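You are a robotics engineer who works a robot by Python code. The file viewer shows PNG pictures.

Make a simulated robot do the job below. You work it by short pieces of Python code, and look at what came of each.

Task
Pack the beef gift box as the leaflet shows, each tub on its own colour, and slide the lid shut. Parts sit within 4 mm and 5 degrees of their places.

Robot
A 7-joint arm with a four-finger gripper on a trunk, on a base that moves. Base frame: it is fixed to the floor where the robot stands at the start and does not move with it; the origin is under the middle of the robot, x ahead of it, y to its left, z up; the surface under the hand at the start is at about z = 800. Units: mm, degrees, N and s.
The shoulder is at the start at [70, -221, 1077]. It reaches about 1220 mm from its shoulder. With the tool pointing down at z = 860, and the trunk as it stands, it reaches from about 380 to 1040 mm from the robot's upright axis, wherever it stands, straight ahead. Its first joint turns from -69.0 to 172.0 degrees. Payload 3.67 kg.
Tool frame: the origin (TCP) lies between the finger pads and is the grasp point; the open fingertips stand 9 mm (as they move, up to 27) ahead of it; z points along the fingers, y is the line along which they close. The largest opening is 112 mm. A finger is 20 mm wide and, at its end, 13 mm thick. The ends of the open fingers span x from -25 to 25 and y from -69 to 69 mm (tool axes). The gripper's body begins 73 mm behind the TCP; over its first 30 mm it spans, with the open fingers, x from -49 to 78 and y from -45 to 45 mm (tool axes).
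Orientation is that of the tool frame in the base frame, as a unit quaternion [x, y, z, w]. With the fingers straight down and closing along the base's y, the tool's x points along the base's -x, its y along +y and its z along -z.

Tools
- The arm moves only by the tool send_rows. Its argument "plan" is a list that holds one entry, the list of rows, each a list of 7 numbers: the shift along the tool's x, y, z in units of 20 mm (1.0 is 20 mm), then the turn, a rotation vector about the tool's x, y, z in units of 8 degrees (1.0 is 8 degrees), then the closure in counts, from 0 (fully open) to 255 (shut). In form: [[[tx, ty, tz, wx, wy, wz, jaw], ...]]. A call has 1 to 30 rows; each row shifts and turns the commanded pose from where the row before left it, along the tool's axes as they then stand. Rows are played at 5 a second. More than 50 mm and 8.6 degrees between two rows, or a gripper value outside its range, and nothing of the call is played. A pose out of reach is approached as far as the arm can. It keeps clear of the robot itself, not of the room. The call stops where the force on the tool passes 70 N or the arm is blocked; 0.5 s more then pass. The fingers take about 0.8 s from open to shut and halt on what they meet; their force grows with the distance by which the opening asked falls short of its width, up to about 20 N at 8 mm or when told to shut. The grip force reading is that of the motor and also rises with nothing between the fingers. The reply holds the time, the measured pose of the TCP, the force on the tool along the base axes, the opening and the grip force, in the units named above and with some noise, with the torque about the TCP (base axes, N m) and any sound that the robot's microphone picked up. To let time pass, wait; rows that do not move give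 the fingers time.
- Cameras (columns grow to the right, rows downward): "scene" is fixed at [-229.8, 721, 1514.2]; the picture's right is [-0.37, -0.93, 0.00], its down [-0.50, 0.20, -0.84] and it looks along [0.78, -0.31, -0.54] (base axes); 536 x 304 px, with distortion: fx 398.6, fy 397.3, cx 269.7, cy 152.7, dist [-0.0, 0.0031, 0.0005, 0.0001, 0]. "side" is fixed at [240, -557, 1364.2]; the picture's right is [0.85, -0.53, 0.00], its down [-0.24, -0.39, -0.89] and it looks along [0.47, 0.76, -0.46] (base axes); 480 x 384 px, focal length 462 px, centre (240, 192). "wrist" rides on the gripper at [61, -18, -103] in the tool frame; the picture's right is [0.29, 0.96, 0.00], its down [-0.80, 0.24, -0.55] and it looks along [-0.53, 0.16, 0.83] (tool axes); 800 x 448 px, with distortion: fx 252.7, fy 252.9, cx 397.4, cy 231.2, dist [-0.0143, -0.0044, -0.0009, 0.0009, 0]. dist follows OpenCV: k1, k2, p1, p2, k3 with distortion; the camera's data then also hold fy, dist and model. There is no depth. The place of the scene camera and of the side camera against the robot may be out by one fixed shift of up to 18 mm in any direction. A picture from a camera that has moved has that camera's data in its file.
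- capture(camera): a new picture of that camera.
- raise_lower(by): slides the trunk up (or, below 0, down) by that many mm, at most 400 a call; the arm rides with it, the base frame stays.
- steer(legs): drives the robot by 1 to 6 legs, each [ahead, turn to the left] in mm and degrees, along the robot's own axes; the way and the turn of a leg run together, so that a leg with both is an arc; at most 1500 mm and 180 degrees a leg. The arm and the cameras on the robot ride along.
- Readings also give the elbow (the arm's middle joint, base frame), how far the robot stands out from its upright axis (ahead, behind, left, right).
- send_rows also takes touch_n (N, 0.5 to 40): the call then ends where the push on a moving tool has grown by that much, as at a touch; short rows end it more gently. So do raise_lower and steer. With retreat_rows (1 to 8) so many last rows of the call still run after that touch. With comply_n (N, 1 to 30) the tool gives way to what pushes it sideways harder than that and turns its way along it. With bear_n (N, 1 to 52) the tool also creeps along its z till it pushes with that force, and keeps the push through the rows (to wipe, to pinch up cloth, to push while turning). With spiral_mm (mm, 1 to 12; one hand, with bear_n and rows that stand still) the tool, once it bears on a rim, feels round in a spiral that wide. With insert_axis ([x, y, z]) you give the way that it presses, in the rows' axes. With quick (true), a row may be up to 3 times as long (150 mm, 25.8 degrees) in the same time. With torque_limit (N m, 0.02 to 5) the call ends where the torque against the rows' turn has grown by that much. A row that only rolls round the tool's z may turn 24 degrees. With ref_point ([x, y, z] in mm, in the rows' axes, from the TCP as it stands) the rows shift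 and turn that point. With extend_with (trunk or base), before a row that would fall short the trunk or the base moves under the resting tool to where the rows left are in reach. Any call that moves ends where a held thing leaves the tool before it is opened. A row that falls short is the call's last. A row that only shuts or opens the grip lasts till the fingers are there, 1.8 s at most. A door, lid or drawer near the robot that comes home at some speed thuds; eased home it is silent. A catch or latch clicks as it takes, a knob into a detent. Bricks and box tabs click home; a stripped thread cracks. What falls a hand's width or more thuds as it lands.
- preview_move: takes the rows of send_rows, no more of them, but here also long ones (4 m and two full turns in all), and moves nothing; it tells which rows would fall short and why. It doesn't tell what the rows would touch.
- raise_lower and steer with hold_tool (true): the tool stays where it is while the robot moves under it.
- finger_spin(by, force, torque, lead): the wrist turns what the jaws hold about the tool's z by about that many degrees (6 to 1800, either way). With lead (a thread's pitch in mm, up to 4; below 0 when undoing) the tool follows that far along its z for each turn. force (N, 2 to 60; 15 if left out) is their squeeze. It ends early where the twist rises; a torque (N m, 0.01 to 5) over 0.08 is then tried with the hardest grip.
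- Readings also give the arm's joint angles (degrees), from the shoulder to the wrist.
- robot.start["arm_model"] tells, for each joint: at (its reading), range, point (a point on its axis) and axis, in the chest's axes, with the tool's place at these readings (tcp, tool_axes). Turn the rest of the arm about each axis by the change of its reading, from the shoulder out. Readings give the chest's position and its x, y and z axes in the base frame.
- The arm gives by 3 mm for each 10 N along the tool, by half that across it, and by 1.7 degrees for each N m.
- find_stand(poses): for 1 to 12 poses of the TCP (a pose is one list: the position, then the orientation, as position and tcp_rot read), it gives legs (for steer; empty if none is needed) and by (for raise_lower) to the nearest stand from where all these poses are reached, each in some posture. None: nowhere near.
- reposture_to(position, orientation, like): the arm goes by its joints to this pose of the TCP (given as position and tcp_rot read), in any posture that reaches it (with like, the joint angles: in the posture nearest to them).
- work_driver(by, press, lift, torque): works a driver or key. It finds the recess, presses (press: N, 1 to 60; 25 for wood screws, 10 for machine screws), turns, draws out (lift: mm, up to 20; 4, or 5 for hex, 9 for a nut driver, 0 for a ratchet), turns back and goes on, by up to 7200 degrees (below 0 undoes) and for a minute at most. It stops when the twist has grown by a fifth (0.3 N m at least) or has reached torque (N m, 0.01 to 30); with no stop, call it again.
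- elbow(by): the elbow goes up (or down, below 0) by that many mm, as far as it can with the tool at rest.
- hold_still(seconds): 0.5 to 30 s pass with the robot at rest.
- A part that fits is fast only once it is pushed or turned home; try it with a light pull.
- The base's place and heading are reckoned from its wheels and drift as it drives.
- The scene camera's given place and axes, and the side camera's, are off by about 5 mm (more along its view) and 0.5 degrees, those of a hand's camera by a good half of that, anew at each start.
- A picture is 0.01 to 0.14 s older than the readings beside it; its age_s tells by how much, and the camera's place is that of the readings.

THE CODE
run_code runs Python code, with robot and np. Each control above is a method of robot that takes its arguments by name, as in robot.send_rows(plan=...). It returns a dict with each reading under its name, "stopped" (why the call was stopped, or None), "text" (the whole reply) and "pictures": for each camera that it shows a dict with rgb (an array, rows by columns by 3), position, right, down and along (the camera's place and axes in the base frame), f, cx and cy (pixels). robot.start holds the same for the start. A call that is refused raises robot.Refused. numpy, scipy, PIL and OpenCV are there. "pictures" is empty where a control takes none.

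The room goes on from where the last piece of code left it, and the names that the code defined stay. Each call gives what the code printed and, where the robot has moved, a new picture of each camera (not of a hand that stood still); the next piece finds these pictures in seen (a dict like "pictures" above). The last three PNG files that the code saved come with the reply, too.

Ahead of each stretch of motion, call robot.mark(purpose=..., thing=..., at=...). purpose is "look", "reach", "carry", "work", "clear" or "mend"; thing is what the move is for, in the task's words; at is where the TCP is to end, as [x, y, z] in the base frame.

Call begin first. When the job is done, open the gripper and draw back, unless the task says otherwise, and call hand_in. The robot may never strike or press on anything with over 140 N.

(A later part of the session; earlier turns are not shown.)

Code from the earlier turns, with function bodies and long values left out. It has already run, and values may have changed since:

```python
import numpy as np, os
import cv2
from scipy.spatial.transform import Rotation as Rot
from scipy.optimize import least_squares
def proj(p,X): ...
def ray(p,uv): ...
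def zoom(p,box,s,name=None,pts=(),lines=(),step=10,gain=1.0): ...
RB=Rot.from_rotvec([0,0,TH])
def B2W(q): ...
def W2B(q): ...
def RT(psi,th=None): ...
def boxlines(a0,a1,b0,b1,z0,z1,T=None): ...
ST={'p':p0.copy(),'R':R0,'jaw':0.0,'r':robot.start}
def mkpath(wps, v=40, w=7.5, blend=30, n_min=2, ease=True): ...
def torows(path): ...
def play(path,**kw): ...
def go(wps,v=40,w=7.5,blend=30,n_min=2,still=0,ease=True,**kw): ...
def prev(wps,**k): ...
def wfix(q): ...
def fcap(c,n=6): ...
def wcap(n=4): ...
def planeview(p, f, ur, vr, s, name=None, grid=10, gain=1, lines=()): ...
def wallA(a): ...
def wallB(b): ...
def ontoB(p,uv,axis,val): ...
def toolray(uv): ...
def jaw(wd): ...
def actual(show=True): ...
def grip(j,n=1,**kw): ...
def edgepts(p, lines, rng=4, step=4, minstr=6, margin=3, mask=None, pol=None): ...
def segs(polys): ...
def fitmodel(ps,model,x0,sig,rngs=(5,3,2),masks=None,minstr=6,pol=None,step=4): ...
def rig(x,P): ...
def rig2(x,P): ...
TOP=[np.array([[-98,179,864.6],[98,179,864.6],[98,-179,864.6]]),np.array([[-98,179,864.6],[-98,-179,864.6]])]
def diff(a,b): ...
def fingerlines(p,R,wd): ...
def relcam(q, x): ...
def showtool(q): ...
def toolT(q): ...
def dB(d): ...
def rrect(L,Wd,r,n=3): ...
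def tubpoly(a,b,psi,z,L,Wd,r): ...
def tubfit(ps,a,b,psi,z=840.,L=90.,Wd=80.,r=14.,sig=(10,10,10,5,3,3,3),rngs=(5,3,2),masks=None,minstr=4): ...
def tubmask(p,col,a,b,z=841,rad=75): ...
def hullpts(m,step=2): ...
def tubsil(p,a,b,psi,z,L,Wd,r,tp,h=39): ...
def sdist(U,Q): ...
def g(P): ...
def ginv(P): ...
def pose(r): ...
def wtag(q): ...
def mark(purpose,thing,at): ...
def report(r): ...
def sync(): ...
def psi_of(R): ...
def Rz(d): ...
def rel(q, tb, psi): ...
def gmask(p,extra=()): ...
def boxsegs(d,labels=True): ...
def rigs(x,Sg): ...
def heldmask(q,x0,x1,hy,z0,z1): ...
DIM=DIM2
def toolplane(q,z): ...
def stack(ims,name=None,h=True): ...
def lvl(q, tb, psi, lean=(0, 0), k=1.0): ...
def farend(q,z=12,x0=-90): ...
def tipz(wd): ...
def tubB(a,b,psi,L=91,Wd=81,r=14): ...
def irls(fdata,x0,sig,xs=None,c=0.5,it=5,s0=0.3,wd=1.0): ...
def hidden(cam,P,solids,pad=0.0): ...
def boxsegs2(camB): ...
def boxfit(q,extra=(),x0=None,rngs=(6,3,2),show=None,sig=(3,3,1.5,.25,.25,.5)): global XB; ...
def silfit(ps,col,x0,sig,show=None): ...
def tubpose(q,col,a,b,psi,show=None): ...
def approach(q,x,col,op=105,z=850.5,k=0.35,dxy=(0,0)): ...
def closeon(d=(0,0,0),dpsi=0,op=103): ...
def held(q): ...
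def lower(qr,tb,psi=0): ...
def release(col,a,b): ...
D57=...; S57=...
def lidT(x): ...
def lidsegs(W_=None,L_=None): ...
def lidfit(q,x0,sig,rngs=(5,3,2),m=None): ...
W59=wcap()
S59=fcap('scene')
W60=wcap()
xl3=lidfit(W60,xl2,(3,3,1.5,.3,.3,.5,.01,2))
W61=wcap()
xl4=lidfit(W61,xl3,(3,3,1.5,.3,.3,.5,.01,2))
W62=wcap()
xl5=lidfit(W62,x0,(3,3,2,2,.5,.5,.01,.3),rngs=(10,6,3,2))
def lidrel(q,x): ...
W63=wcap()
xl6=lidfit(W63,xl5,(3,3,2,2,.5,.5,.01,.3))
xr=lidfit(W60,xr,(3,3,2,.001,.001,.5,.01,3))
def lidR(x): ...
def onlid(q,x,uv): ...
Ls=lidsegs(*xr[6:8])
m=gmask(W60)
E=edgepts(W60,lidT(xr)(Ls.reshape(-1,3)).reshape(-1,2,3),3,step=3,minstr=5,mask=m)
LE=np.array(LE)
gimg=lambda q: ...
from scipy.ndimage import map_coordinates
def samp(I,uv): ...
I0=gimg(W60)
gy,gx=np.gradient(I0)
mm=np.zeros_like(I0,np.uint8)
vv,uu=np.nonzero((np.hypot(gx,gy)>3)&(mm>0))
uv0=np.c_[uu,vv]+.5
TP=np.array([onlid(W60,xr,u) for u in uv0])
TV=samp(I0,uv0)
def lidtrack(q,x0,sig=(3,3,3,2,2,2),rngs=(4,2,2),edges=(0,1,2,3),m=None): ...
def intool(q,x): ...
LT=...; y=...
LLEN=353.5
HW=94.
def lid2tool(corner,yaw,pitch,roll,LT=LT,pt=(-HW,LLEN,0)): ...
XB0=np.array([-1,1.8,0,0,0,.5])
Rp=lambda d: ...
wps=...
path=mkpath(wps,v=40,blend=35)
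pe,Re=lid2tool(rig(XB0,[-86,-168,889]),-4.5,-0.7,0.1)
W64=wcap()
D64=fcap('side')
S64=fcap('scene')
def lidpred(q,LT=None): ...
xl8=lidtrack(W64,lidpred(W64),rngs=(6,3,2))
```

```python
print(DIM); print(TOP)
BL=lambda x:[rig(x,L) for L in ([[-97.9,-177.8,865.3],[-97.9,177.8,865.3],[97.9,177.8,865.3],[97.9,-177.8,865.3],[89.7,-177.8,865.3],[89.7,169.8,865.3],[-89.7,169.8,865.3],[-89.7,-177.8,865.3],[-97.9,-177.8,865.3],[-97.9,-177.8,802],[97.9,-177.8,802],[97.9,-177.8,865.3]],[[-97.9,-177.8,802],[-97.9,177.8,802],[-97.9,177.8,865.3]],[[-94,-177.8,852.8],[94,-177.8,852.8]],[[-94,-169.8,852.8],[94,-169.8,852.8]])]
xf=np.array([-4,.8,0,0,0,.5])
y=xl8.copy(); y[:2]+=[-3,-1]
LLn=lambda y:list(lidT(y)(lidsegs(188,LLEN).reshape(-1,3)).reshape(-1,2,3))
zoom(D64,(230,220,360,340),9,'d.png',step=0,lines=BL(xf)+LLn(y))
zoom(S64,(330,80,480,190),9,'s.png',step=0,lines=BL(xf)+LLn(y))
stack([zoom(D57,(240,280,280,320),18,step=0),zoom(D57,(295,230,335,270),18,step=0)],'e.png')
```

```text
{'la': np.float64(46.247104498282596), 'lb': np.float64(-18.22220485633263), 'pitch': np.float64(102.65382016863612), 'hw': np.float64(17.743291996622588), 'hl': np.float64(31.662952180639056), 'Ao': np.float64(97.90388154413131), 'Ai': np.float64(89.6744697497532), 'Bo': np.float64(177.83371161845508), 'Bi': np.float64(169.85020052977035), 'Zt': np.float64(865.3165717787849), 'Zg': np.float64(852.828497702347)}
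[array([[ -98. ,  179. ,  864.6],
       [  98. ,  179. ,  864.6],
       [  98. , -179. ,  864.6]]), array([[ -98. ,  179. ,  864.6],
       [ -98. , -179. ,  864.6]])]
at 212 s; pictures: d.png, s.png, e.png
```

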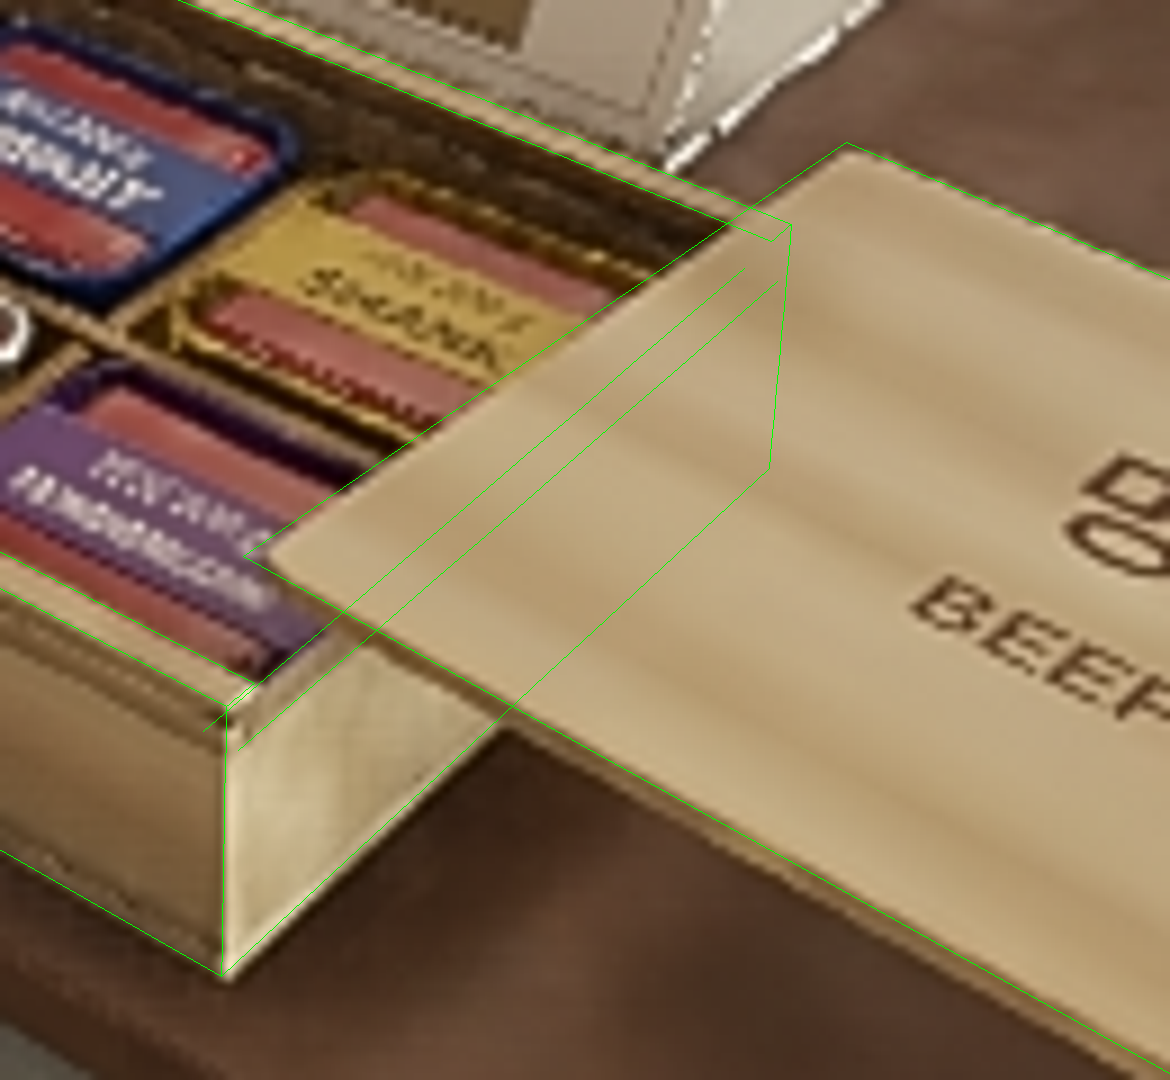

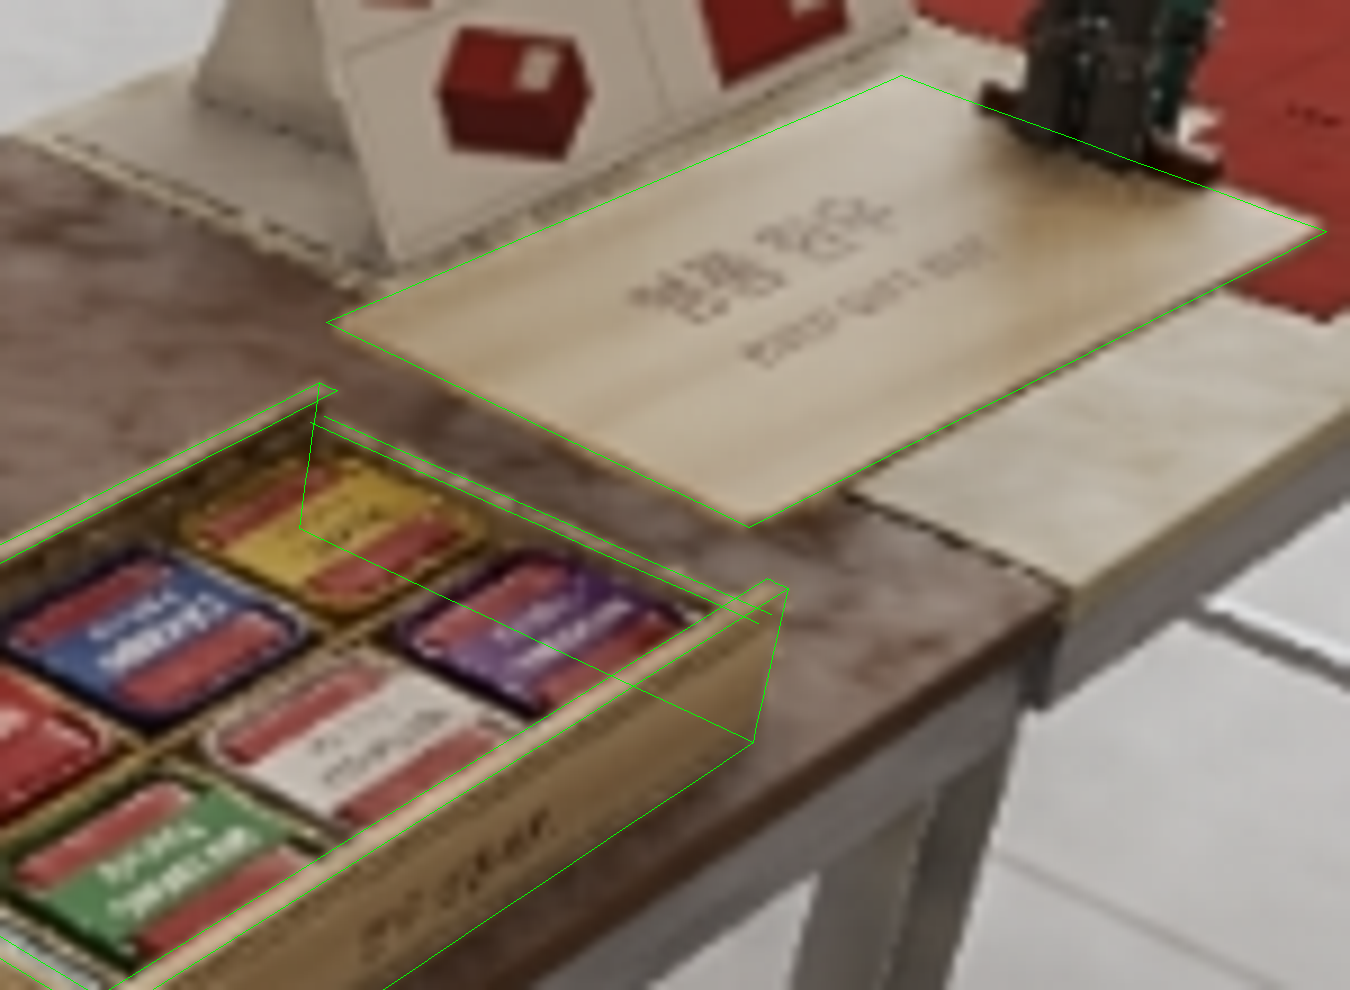

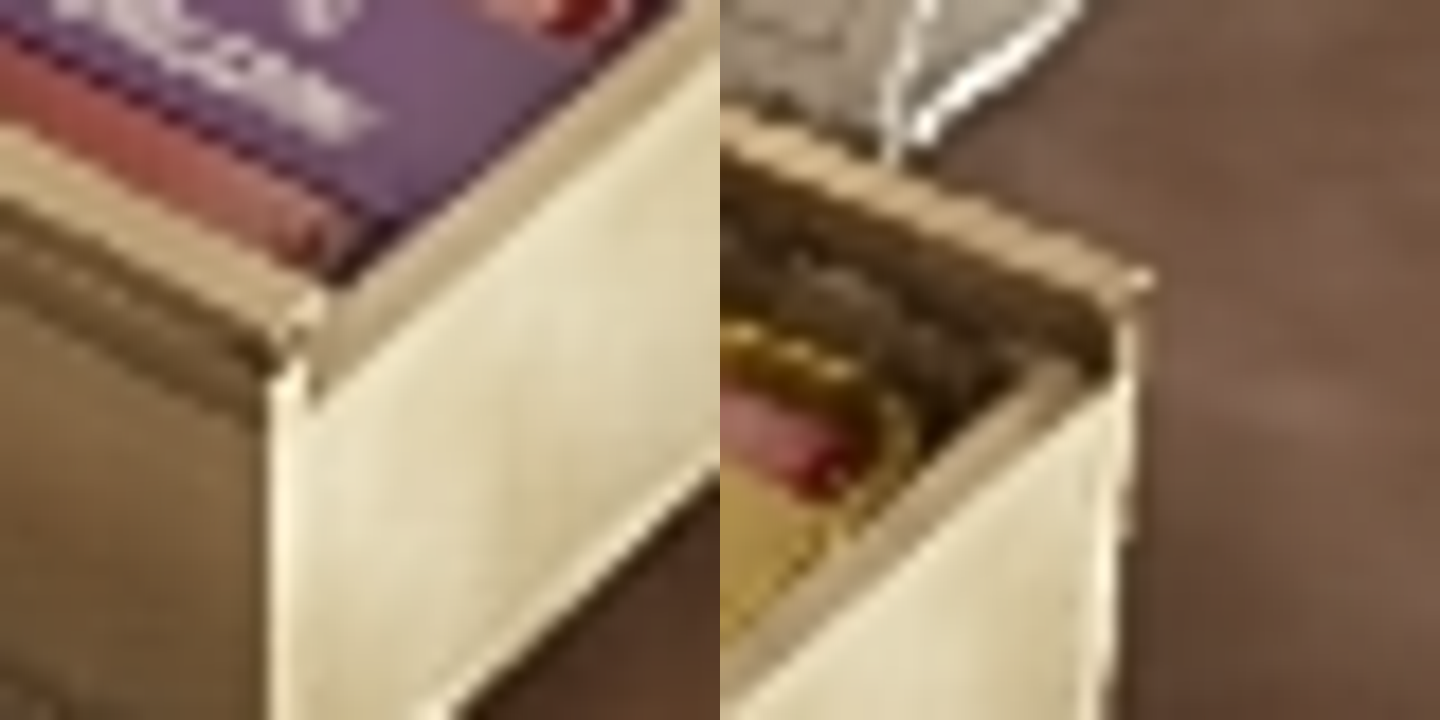

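```python
Ao,Ai,Bo,Bi,Zt,Zg=97.9,89.7,177.8,169.8,865.3,852.8
SD=np.array(segs([[[-Ao,-Bo,Zt],[-Ao,Bo,Zt],[Ao,Bo,Zt],[Ao,-Bo,Zt]],[[-Ai,-Bo,Zt],[-Ai,Bi,Zt]],[[Ai,Bi,Zt],[Ai,-Bo,Zt]],[[-80,-Bo,Zg],[85,-Bo,Zg]],[[-80,-Bi,Zg],[85,-Bi,Zg]],[[-Ao,-Bo,850],[-Ao,-Bo,804]],[[Ao,-Bo,860],[Ao,-Bo,804]],[[-Ao,Bo,862],[-Ao,Bo,804]]]),float)
SS=np.array(segs([[[-Ao,-Bo,Zt],[-Ao,Bo,Zt],[Ao,Bo,Zt],[Ao,-Bo,Zt]],[[-Ai,-Bo,Zt],[-Ai,Bi,Zt]],[[Ai,Bi,Zt],[Ai,-Bo,Zt]],[[-80,-Bo,Zg],[80,-Bo,Zg]],[[-80,-Bi,Zg],[80,-Bi,Zg]],[[-Ao,-Bo,862],[-Ao,-Bo,804]],[[-Ao,Bo,862],[-Ao,Bo,804]],[[Ao,Bo,862],[Ao,Bo,804]]]),float)
def fbox(q,Sg,x0,sig=(2,2,.5,.03,.03,.3),m=None,rngs=(1.5,1.25)):
    x=np.array(x0,float)
    for rng in rngs:
        E=edgepts(q,rigs(x,Sg),rng,step=2,minstr=4,mask=m,margin=2); i,fr,uv,n=[np.array([e[j] for e in E]) for j in range(4)]
        P=Sg[i,0]+fr[:,None]*(Sg[i,1]-Sg[i,0]); x,rr=irls(lambda x:((proj(q,rig(x,P))-uv)*n).sum(1),x0,sig,xs=x,wd=.3)
    print('fbox',x,[ (k,int((i==k).sum()),round(float(np.median(rr[i==k])),2)) for k in np.unique(i)]); return x
xD=fbox(D57,SD,xf); xS=fbox(S57,SS,xf); xS2=fbox(S64,SS,xf)
def polymask(q,P,d=7):
    m=np.zeros(q['rgb'].shape[:2],np.uint8); cv2.fillConvexPoly(m,cv2.convexHull(np.round(proj(q,P)).astype(np.int32)),1); return cv2.dilate(m,np.ones((d,d),np.uint8))>0
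lidcorn=lambda y:lidT(y)([[a,b,z] for a in(-94,94) for b in(0,LLEN) for z in(0,-5)])
xD2=fbox(D64,SD,xf,m=polymask(D64,lidcorn(y)))
def incam(q,x): 
    o=dict(q); o.pop('tp',None); return relcam(o,x)
def flid(Dq,Sq,x0,sig=(4,4,4,1,.5,.5,2,2,1),mD=None,mS=None,rngs=(2,1.5,1.5),tex=True):
    # lid in box frame from both fixed cameras; x=[a,b,z,pitch,roll,yaw,W,L,T]
    def mod(x,c):
        w,l,t=x[6]/2,x[7],x[8]
        if c==0: P=[[[-w,0,-t],[-w,l,-t]],[[-w,l,0],[w,l,0]],[[w,l,0],[w,0,0]],[[-w,0,0],[-w,l,0]]]
        else: P=[[[-w,0,-t],[-w,l,-t]],[[-w,l,-t],[w,l,-t]],[[w,l,0],[w,200,0]],[[-w,0,0],[-w,l,0]],[[-w,0,0],[-65,0,0]]]
        return lidT(x)(np.array(P,float).reshape(-1,3)).reshape(-1,2,3)
    x=np.array(x0,float); ID=gimg(Dq)
    for rng in rngs:
        Es=[]
        for c,(q,m) in enumerate(((Dq,mD),(Sq,mS))):
            E=edgepts(q,mod(x,c),rng,step=2,minstr=4,mask=m,margin=2); Es.append([np.array([e[j] for e in E]) for j in range(4)])
        def res(x):
            r=[]
            for c,q in enumerate((Dq,Sq)):
                i,fr,uv,n=Es[c]; L=mod(x,c); r.append(((proj(q,L[i,0]+fr[:,None]*(L[i,1]-L[i,0]))-uv)*n).sum(1))
            return np.concatenate(r)
        x,rr=irls(res,x0,sig,xs=x,wd=.3)
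    ii=np.r_[Es[0][0],Es[1][0]+10]
    print('flid',x,[(int(k),int((ii==k).sum()),round(float(np.median(rr[ii==k])),2)) for k in np.unique(ii)])
    w,l,t=x[6]/2,x[7],x[8]; print(' near tip (bottom)',W2B(lidT(x)([-w,l,-t])),'far tip',W2B(lidT(x)([w,l,-t])),'handle end',W2B(lidT(x)([0,0,-t])))
    return x
Dr=incam(D64,xD); Sr=incam(S64,xS)
y0=np.r_[xl8[:6],188,LLEN,5]; y0[:3]=W2B(relcam({'position':B2W(y[:3]),'right':[1,0,0],'down':[1,0,0],'along':[1,0,0]},xf)['position']); y0[5]-=.5
print(y0)
yl=flid(Dr,Sr,y0)
LLn=lambda y,t=5:boxlines(-y[6]/2,y[6]/2,0,y[7],-t,0,lidT(y))
zoom(Dr,(240,220,480,384),6,'d.png',step=0,lines=BL(np.zeros(6))+LLn(yl))
zoom(Sr,(330,80,480,190),9,'s.png',step=0,lines=BL(np.zeros(6))+LLn(yl))
```

```text
fbox [-4.23  0.14  0.21 -0.   -0.    0.45] [(np.int64(0), 78, 0.04), (np.int64(1), 37, 0.03), (np.int64(2), 71, -0.02), (np.int64(3), 74, 0.03), (np.int64(4), 70, 0.07), (np.int64(5), 33, 0.26), (np.int64(6), 33, -0.29), (np.int64(7), 9, -0.05), (np.int64(8), 9, 0.57), (np.int64(9), 11, -0.02)]
fbox [-4.17  1.47  0.07  0.   -0.    0.55] [(np.int64(0), 44, 0.12), (np.int64(1), 29, -0.01), (np.int64(2), 23, 0.37), (np.int64(3), 42, 0.04), (np.int64(4), 41, 0.02), (np.int64(6), 22, 0.01), (np.int64(7), 7, -0.03), (np.int64(8), 7, -0.01), (np.int64(9), 7, -0.14)]
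fbox [-4.15  1.48  0.08  0.   -0.    0.54] [(np.int64(0), 44, 0.12), (np.int64(1), 29, -0.03), (np.int64(2), 23, 0.39), (np.int64(3), 42, 0.03), (np.int64(4), 41, 0.04), (np.int64(5), 4, -0.58), (np.int64(6), 22, 0.08), (np.int64(7), 6, 0.08), (np.int64(8), 7, -0.05), (np.int64(9), 7, -0.13)]
fbox [-4.13  0.45  0.08  0.   -0.    0.46] [(np.int64(0), 78, 0.03), (np.int64(1), 37, -0.01), (np.int64(2), 66, -0.03), (np.int64(3), 76, 0.02), (np.int64(4), 65, 0.07), (np.int64(5), 3, 0.21), (np.int64(6), 3, -0.28), (np.int64(7), 9, 0.03), (np.int64(9), 11, 0.0)]
[ -18.25 -530.04  892.96   -1.17    0.11   -4.64  188.    353.5     5.  ]
flid [ -19.43 -532.62  896.06   -1.17    0.44   -4.3   187.54  352.46    5.53] [(0, 93, 0.02), (1, 39, -0.0), (2, 82, -0.04), (3, 100, -0.02), (10, 28, 0.11), (11, 25, -0.2), (12, 12, 0.28), (13, 23, 0.18), (14, 3, 0.46)]
 near tip (bottom) [ -86.56 -174.29  884.06] far tip [ 100.44 -188.38  882.62] handle end [ -19.48 -532.73  890.53]
at 212 s; pictures: d.png, s.png
```

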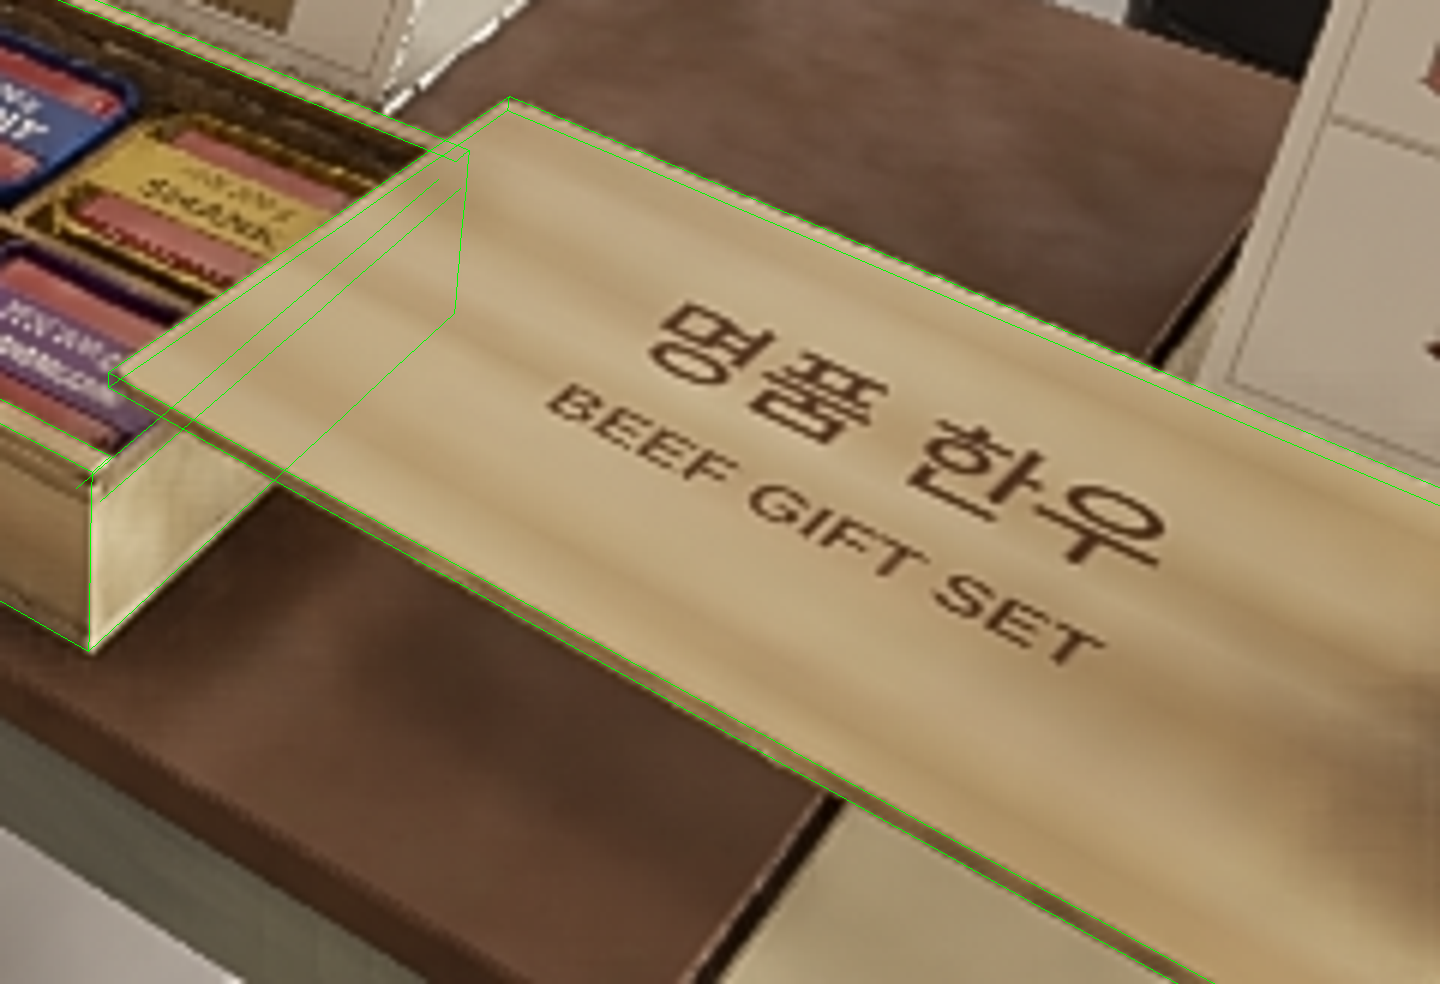

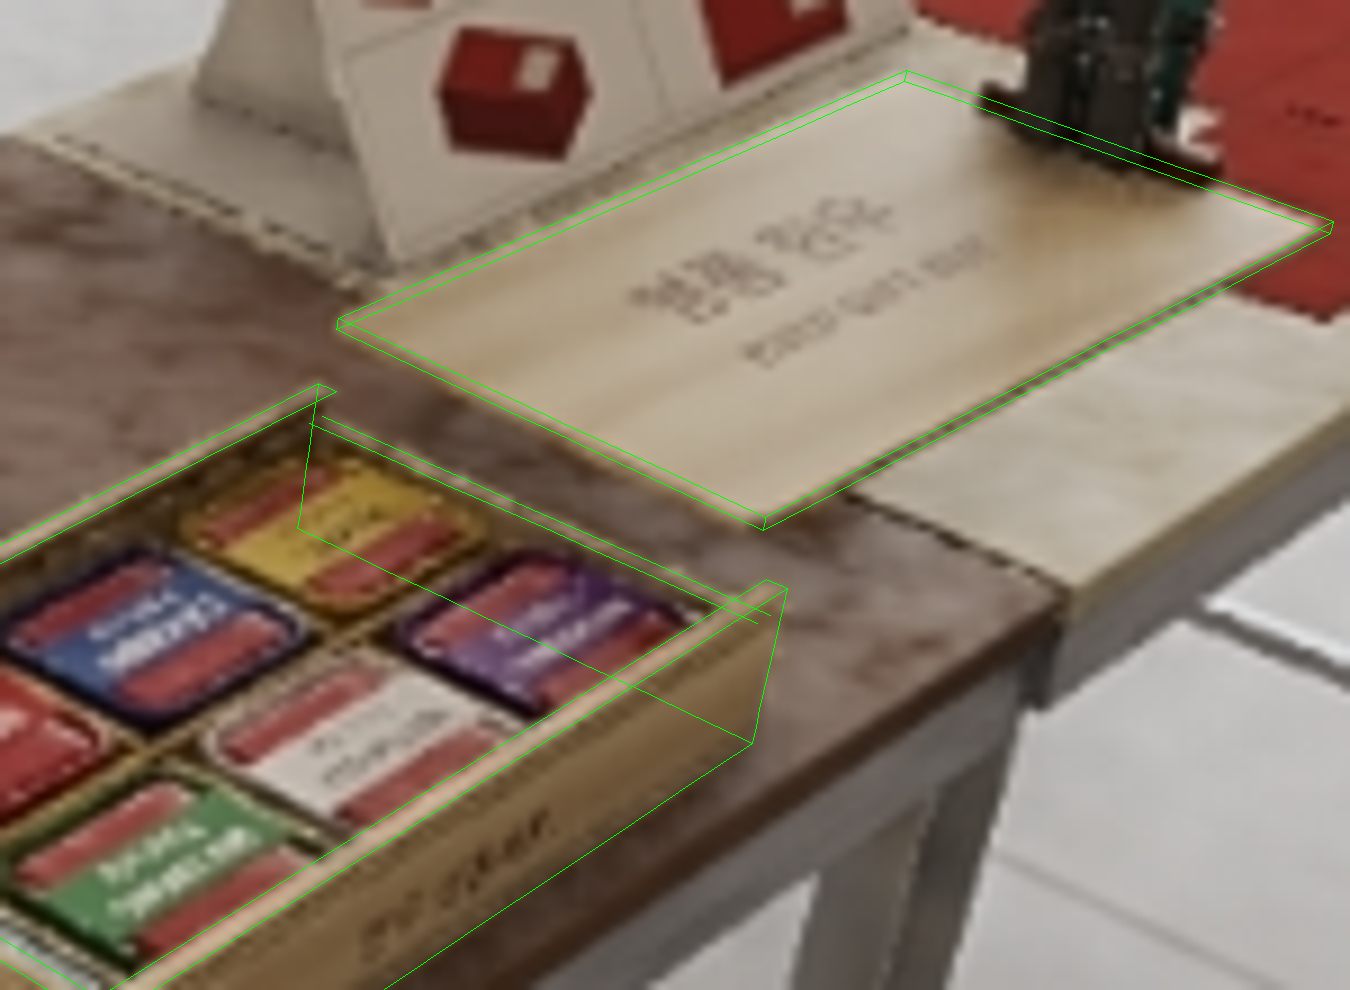

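```python
RX=RB*Rz(0.5)   # box axes
def lidmove(p,R,d,rot,pt):
    # shift d (box axes) of the lid point pt (lid coords), turn rot (deg, box axes) about it
    c=p+R.apply(LT[0]+LT[1].apply(pt)); Q=Rot.from_rotvec(RX.apply(np.radians(rot)))
    return c+RX.apply(d)+Q.apply(p-c),Q*R
LT=(LT[0],(RB.inv()*RT(0)).inv()*Rot.from_rotvec(np.radians([-2.0,-.31,0])))
NT=[-94,LLEN,-5]
p1,R1=lidmove(ST['p'],ST['R'],[-.3,3,-22],[.6,0,-.45],NT); p2=p1+[0,0,-9.5]
print(W2B(ST['p']),W2B(p2))
mark('carry','lid',p2)
path=mkpath([(p1,R1,255)],v=9,ease=False)+[(p1+[0,0,-z],R1,255.) for z in(4.5,7.5,9.5,9.5,9.5,9.5)]
r=play(path)
def look(n=''):
    q=wcap(); Dq=fcap('side'); Sq=fcap('scene'); actual()
    x=lidtrack(q,lidpred(q),rngs=(6,3,2),edges=(1,2,3)); intool(q,x); return q,Dq,Sq,x
W65,D65,S65,xl9=look()
def inbox(x,XB=XB0):
    y=np.array(x,float); y[:3]=W2B(relcam({'position':B2W(x[:3]),'right':[1,0,0],'down':[1,0,0],'along':[1,0,0]},XB)['position']); y[5]-=XB[5]; return np.r_[y[:6],188,LLEN,5]
y0=inbox(xl9); print(y0, W2B(lidT(y0)(NT)))
Dr=incam(D65,xD); Sr=incam(S65,xS)
zoom(Dr,(235,225,345,325),12,'d.png',step=0)
zoom(Sr,(345,105,435,165),14,'s.png',step=0)
zoom(W65,(640,220,800,380),7,'w.png',step=0)
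```

```text
[ -16.97 -517.81  922.  ] [ -20.05 -515.74  886.82]
t 214.3 B [ -16.11 -517.17  888.9 ] err [ 3.93 -1.43  2.08] rot [-0.05  0.26  0.41] F [ 0.44  0.05 -1.9 ] T [-0.19  0.04 -0.02] w 14.2 ff 19.3 stop None meanF [ 0.01  0.04 -0.76]
    joint angles: [155.2, 31.2, -80.8, 110.8, 32.3, -41.1, -65.6]
ACT B [ -16.3  -517.15  889.73] psi -4.75 z lean(a,b) deg [-0.62  1.56] vs cmd [ 3.74 -1.42  2.91] [-0.04  0.28  0.19]
lidtrack [ -19.04 -525.66  860.56   -0.49    0.45   -4.76] edge med 0.23 tex 0.094
  in tool o [ 1.65 -9.46 28.95] pitch,roll,yaw vs tool [-1.99 -0.3  -0.03]
[ -22.64 -527.28  860.56   -0.49    0.45   -5.26  188.    353.5     5.  ] [ -83.9  -166.7   853.26]
at 214 s; pictures: scene, wrist, side, d.png, s.png, w.png
```

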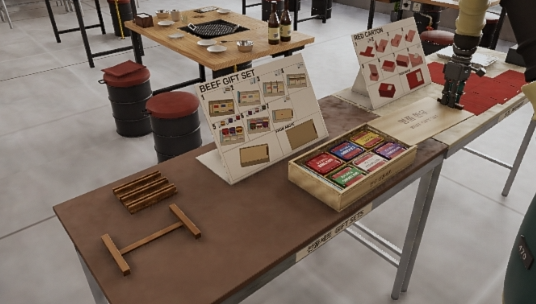

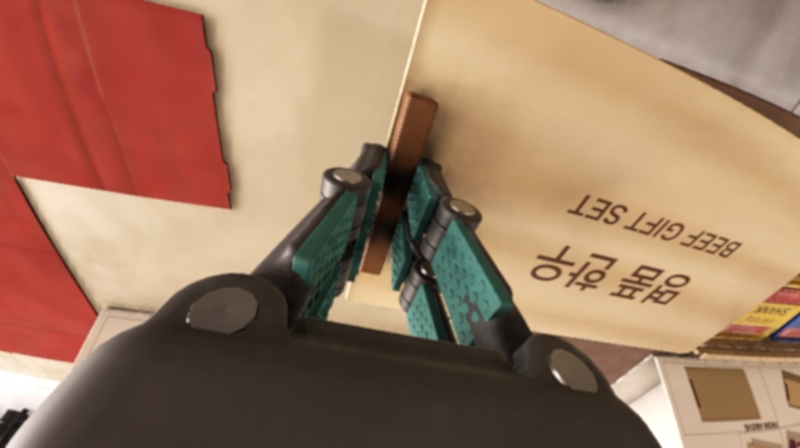

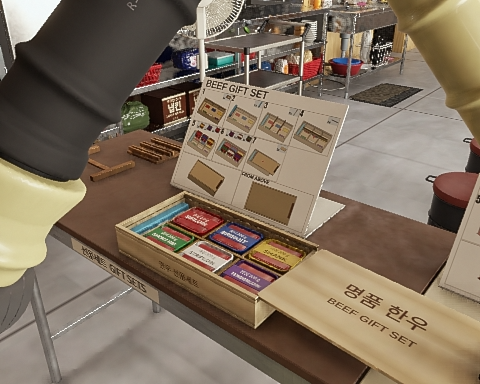

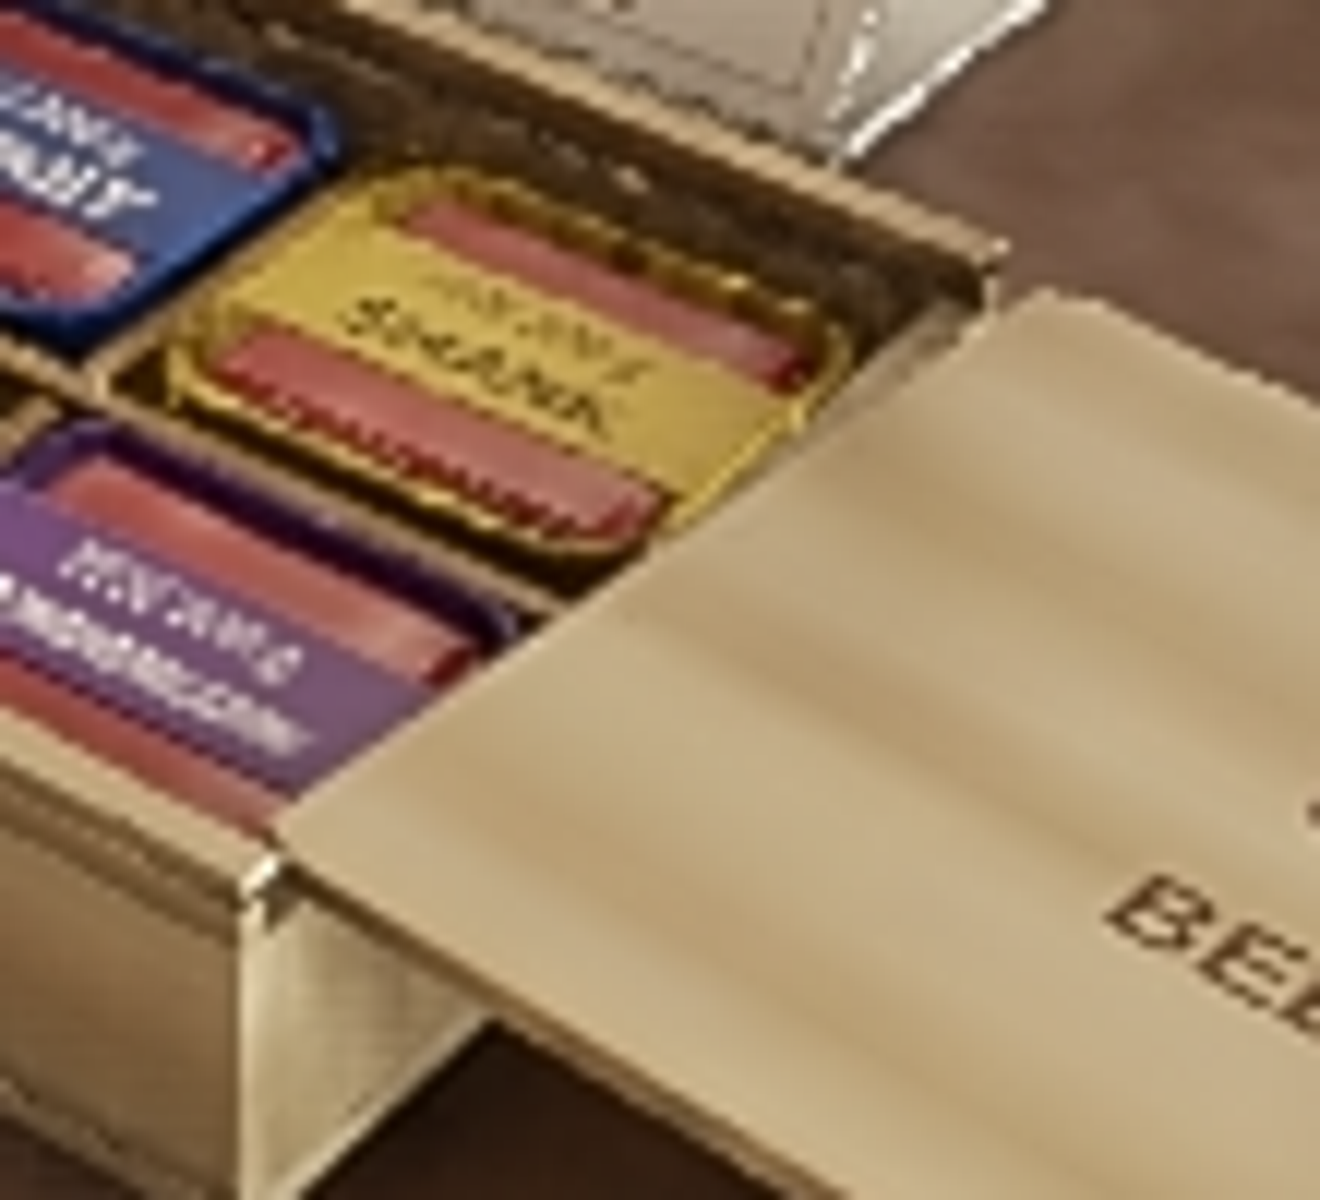

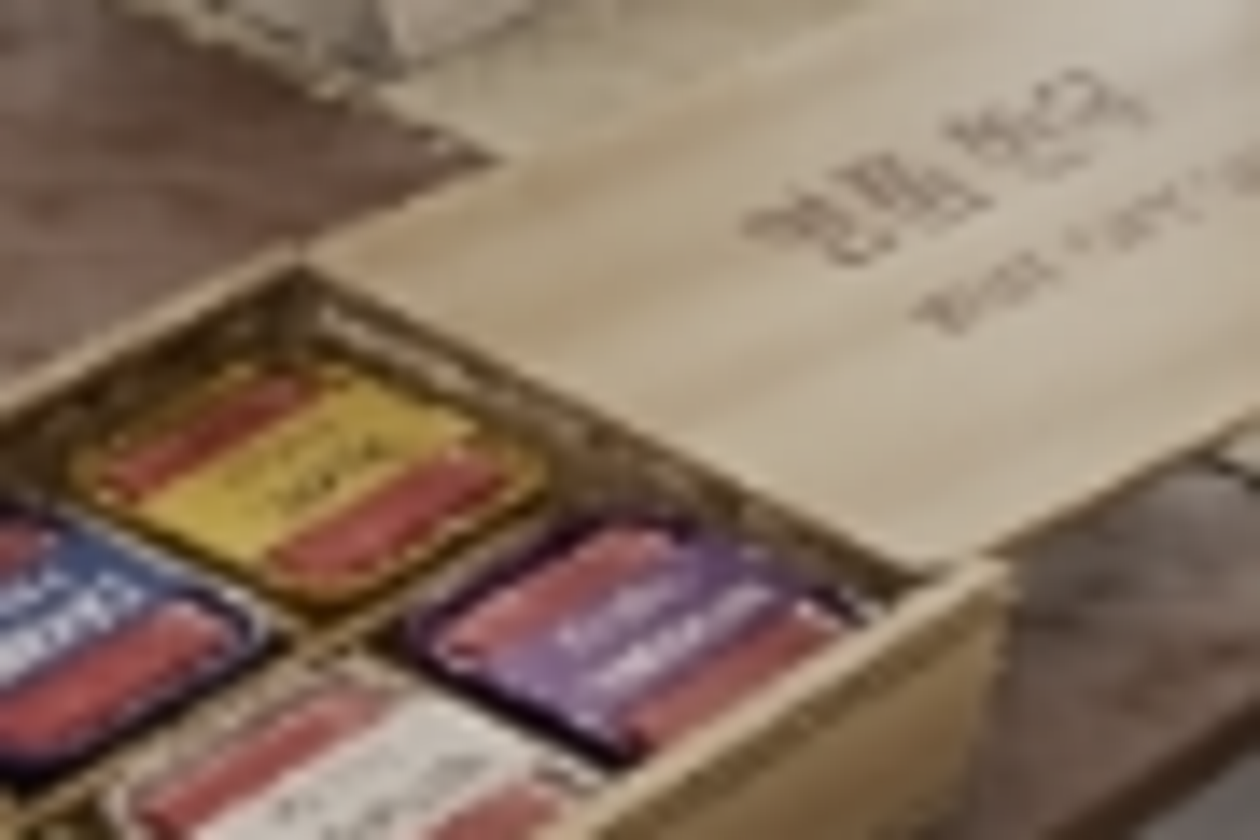

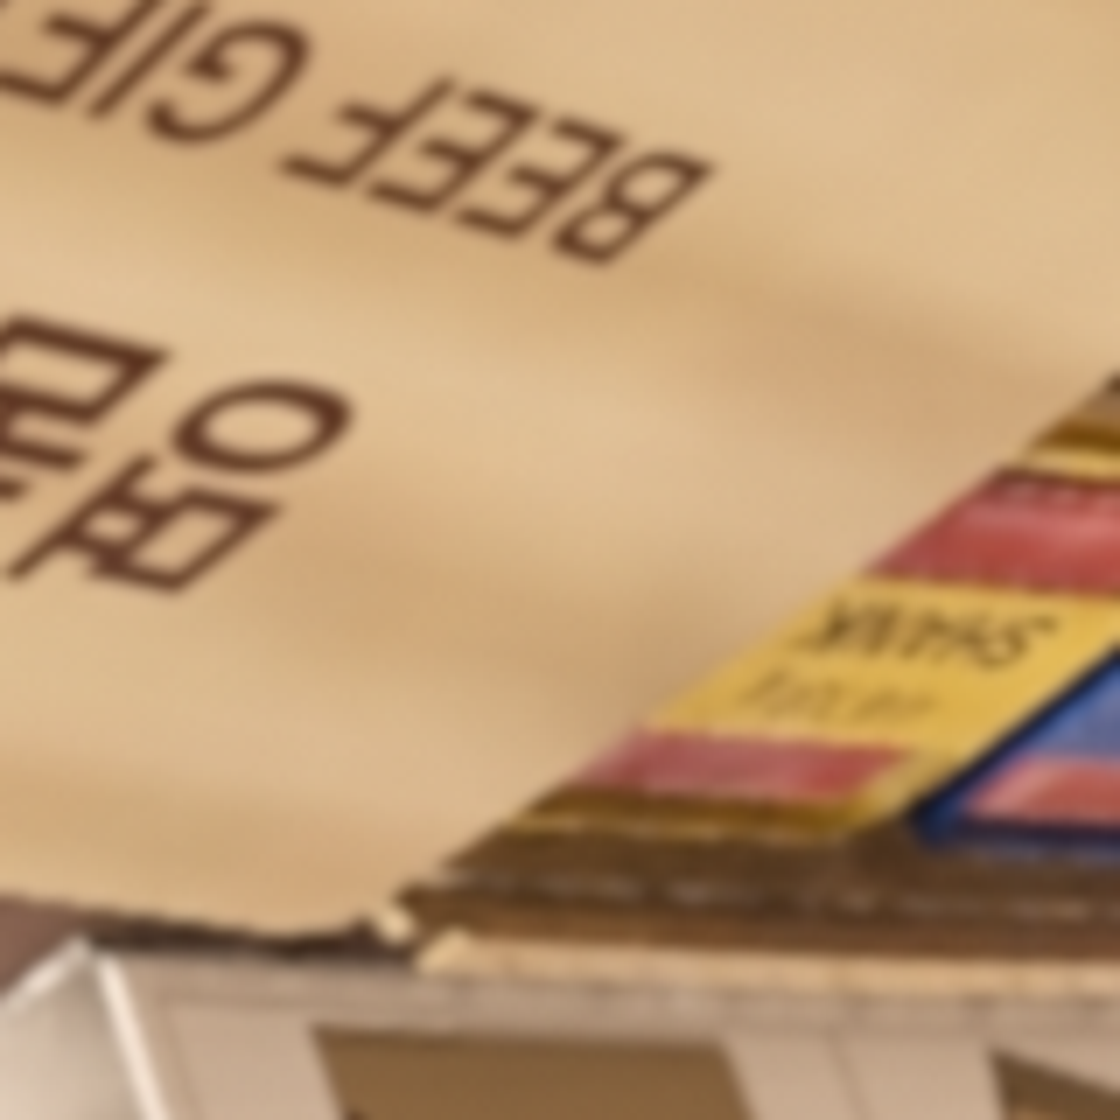

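```python
for q in (W63,W64,W65):
    x=lidtrack(q,lidpred(q),rngs=(4,2,2),edges=(1,3)); intool(q,x)
def flid2(Dq,Sq,x0,sig=(4,4,4,.4,.3,.4,.7,1,.4),mD=None,mS=None,rngs=(2,1.5,1.5),lead=(-80,75),lmax=330):
    def mod(x,c):
        w,l,t=x[6]/2,x[7],x[8]
        if c==0: P=[[[-w,0,-t],[-w,lmax,-t]],[[lead[0],l,0],[lead[1],l,0]],[[w,lmax,0],[w,0,0]],[[-w,0,0],[-w,lmax,0]]]
        else: P=[[[-w,0,-t],[-w,lmax-30,-t]],[[lead[0],l,0],[lead[1],l,0]],[[w,lmax,0],[w,260,0]],[[-w,0,0],[-w,lmax-30,0]],[[-w,0,0],[-65,0,0]]]
        return lidT(x)(np.array(P,float).reshape(-1,3)).reshape(-1,2,3)
    x=np.array(x0,float); ID=gimg(Dq)
    for rng in rngs:
        Es=[]
        for c,(q,m) in enumerate(((Dq,mD),(Sq,mS))):
            E=edgepts(q,mod(x,c),rng,step=2,minstr=4,mask=m,margin=2); Es.append([np.array([e[j] for e in E]) for j in range(4)])
        def res(x):
            r=[]
            for c,q in enumerate((Dq,Sq)):
                i,fr,uv,n=Es[c]; L=mod(x,c); r.append(((proj(q,L[i,0]+fr[:,None]*(L[i,1]-L[i,0]))-uv)*n).sum(1))
            return np.concatenate(r)
        x,rr=irls(res,x0,sig,xs=x,wd=.3)
    ii=np.r_[Es[0][0],Es[1][0]+10]
    print('flid',x,[(int(k),int((ii==k).sum()),round(float(np.median(rr[ii==k])),2)) for k in np.unique(ii)])
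    w,l,t=x[6]/2,x[7],x[8]; print(' near tip (bottom)',W2B(lidT(x)([-w,l,-t])),'far tip',W2B(lidT(x)([w,l,-t])),'handle end',W2B(lidT(x)([0,0,-t])))
    return x
y65=flid2(Dr,Sr,y0)
y64=flid2(incam(D64,xD),incam(S64,xS),inbox(lidtrack(W64,lidpred(W64),edges=(1,3))))
zoom(Dr,(235,225,345,325),12,'d.png',step=0,lines=BL(np.zeros(6))+LLn(y65))
zoom(Sr,(345,105,435,165),14,'s.png',step=0,lines=BL(np.zeros(6))+LLn(y65))
stack([planeview(incam(D64,xD),lambda u,v:lidT(y64)(np.c_[-u,np.full_like(u,0)+v,0*u]*[-1,1,1]),(-105,105),(310,365),6,grid=1000),planeview(Dr,lambda u,v:lidT(y65)(np.c_[u,v,0*u]),(-105,105),(310,365),6,grid=1000),planeview(S59,lambda u,v:lidT(xr+[-3,-1,0,0,0,0,0,0])(np.c_[u,v,0*u]),(-105,105),(310,365),6,grid=1000)],'e.png',h=False)
```

```text
lidtrack [121.72 424.29 843.38  -1.67  -0.37  -1.43] edge med 0.11 tex 0.054
  in tool o [ 1.72 -9.48 28.76] pitch,roll,yaw vs tool [-1.67 -0.33 -0.04]
lidtrack [ -15.02 -529.07  894.16   -1.38    0.15   -4.18] edge med 0.43 tex 0.105
  in tool o [ 1.62 -9.45 29.08] pitch,roll,yaw vs tool [-2.02 -0.3  -0.03]
lidtrack [ -19.03 -525.67  860.58   -0.49    0.44   -4.76] edge med 0.19 tex 0.094
  in tool o [ 1.64 -9.48 28.93] pitch,roll,yaw vs tool [-2.   -0.3  -0.03]
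flid [ -21.86 -528.23  862.29   -0.53    0.6    -5.07  187.81  353.37    5.47] [(0, 71, 0.11), (1, 31, -0.02), (2, 74, -0.03), (3, 76, -0.08), (10, 17, 0.2), (11, 20, -0.06), (12, 5, 0.17), (13, 20, -0.21), (14, 3, 0.26)]
 near tip (bottom) [ -84.22 -167.99  854.52] far tip [ 102.84 -184.61  852.56] handle end [ -21.92 -528.27  856.82]
lidtrack [ -15.02 -529.07  894.16   -1.38    0.15   -4.18] edge med 0.43 tex 0.105
flid [ -17.86 -531.18  894.95   -1.49    0.27   -4.6   187.9   353.51    5.42] [(0, 91, 0.06), (1, 32, -0.01), (2, 76, -0.02), (3, 94, -0.07), (10, 20, 0.2), (11, 20, -0.04), (12, 4, 0.33), (13, 17, 0.07), (14, 3, -0.07)]
 near tip (bottom) [ -83.23 -171.52  880.8 ] far tip [ 104.07 -186.6   879.9 ] handle end [ -17.9  -531.32  889.53]
at 214 s; pictures: d.png, s.png, e.png
```

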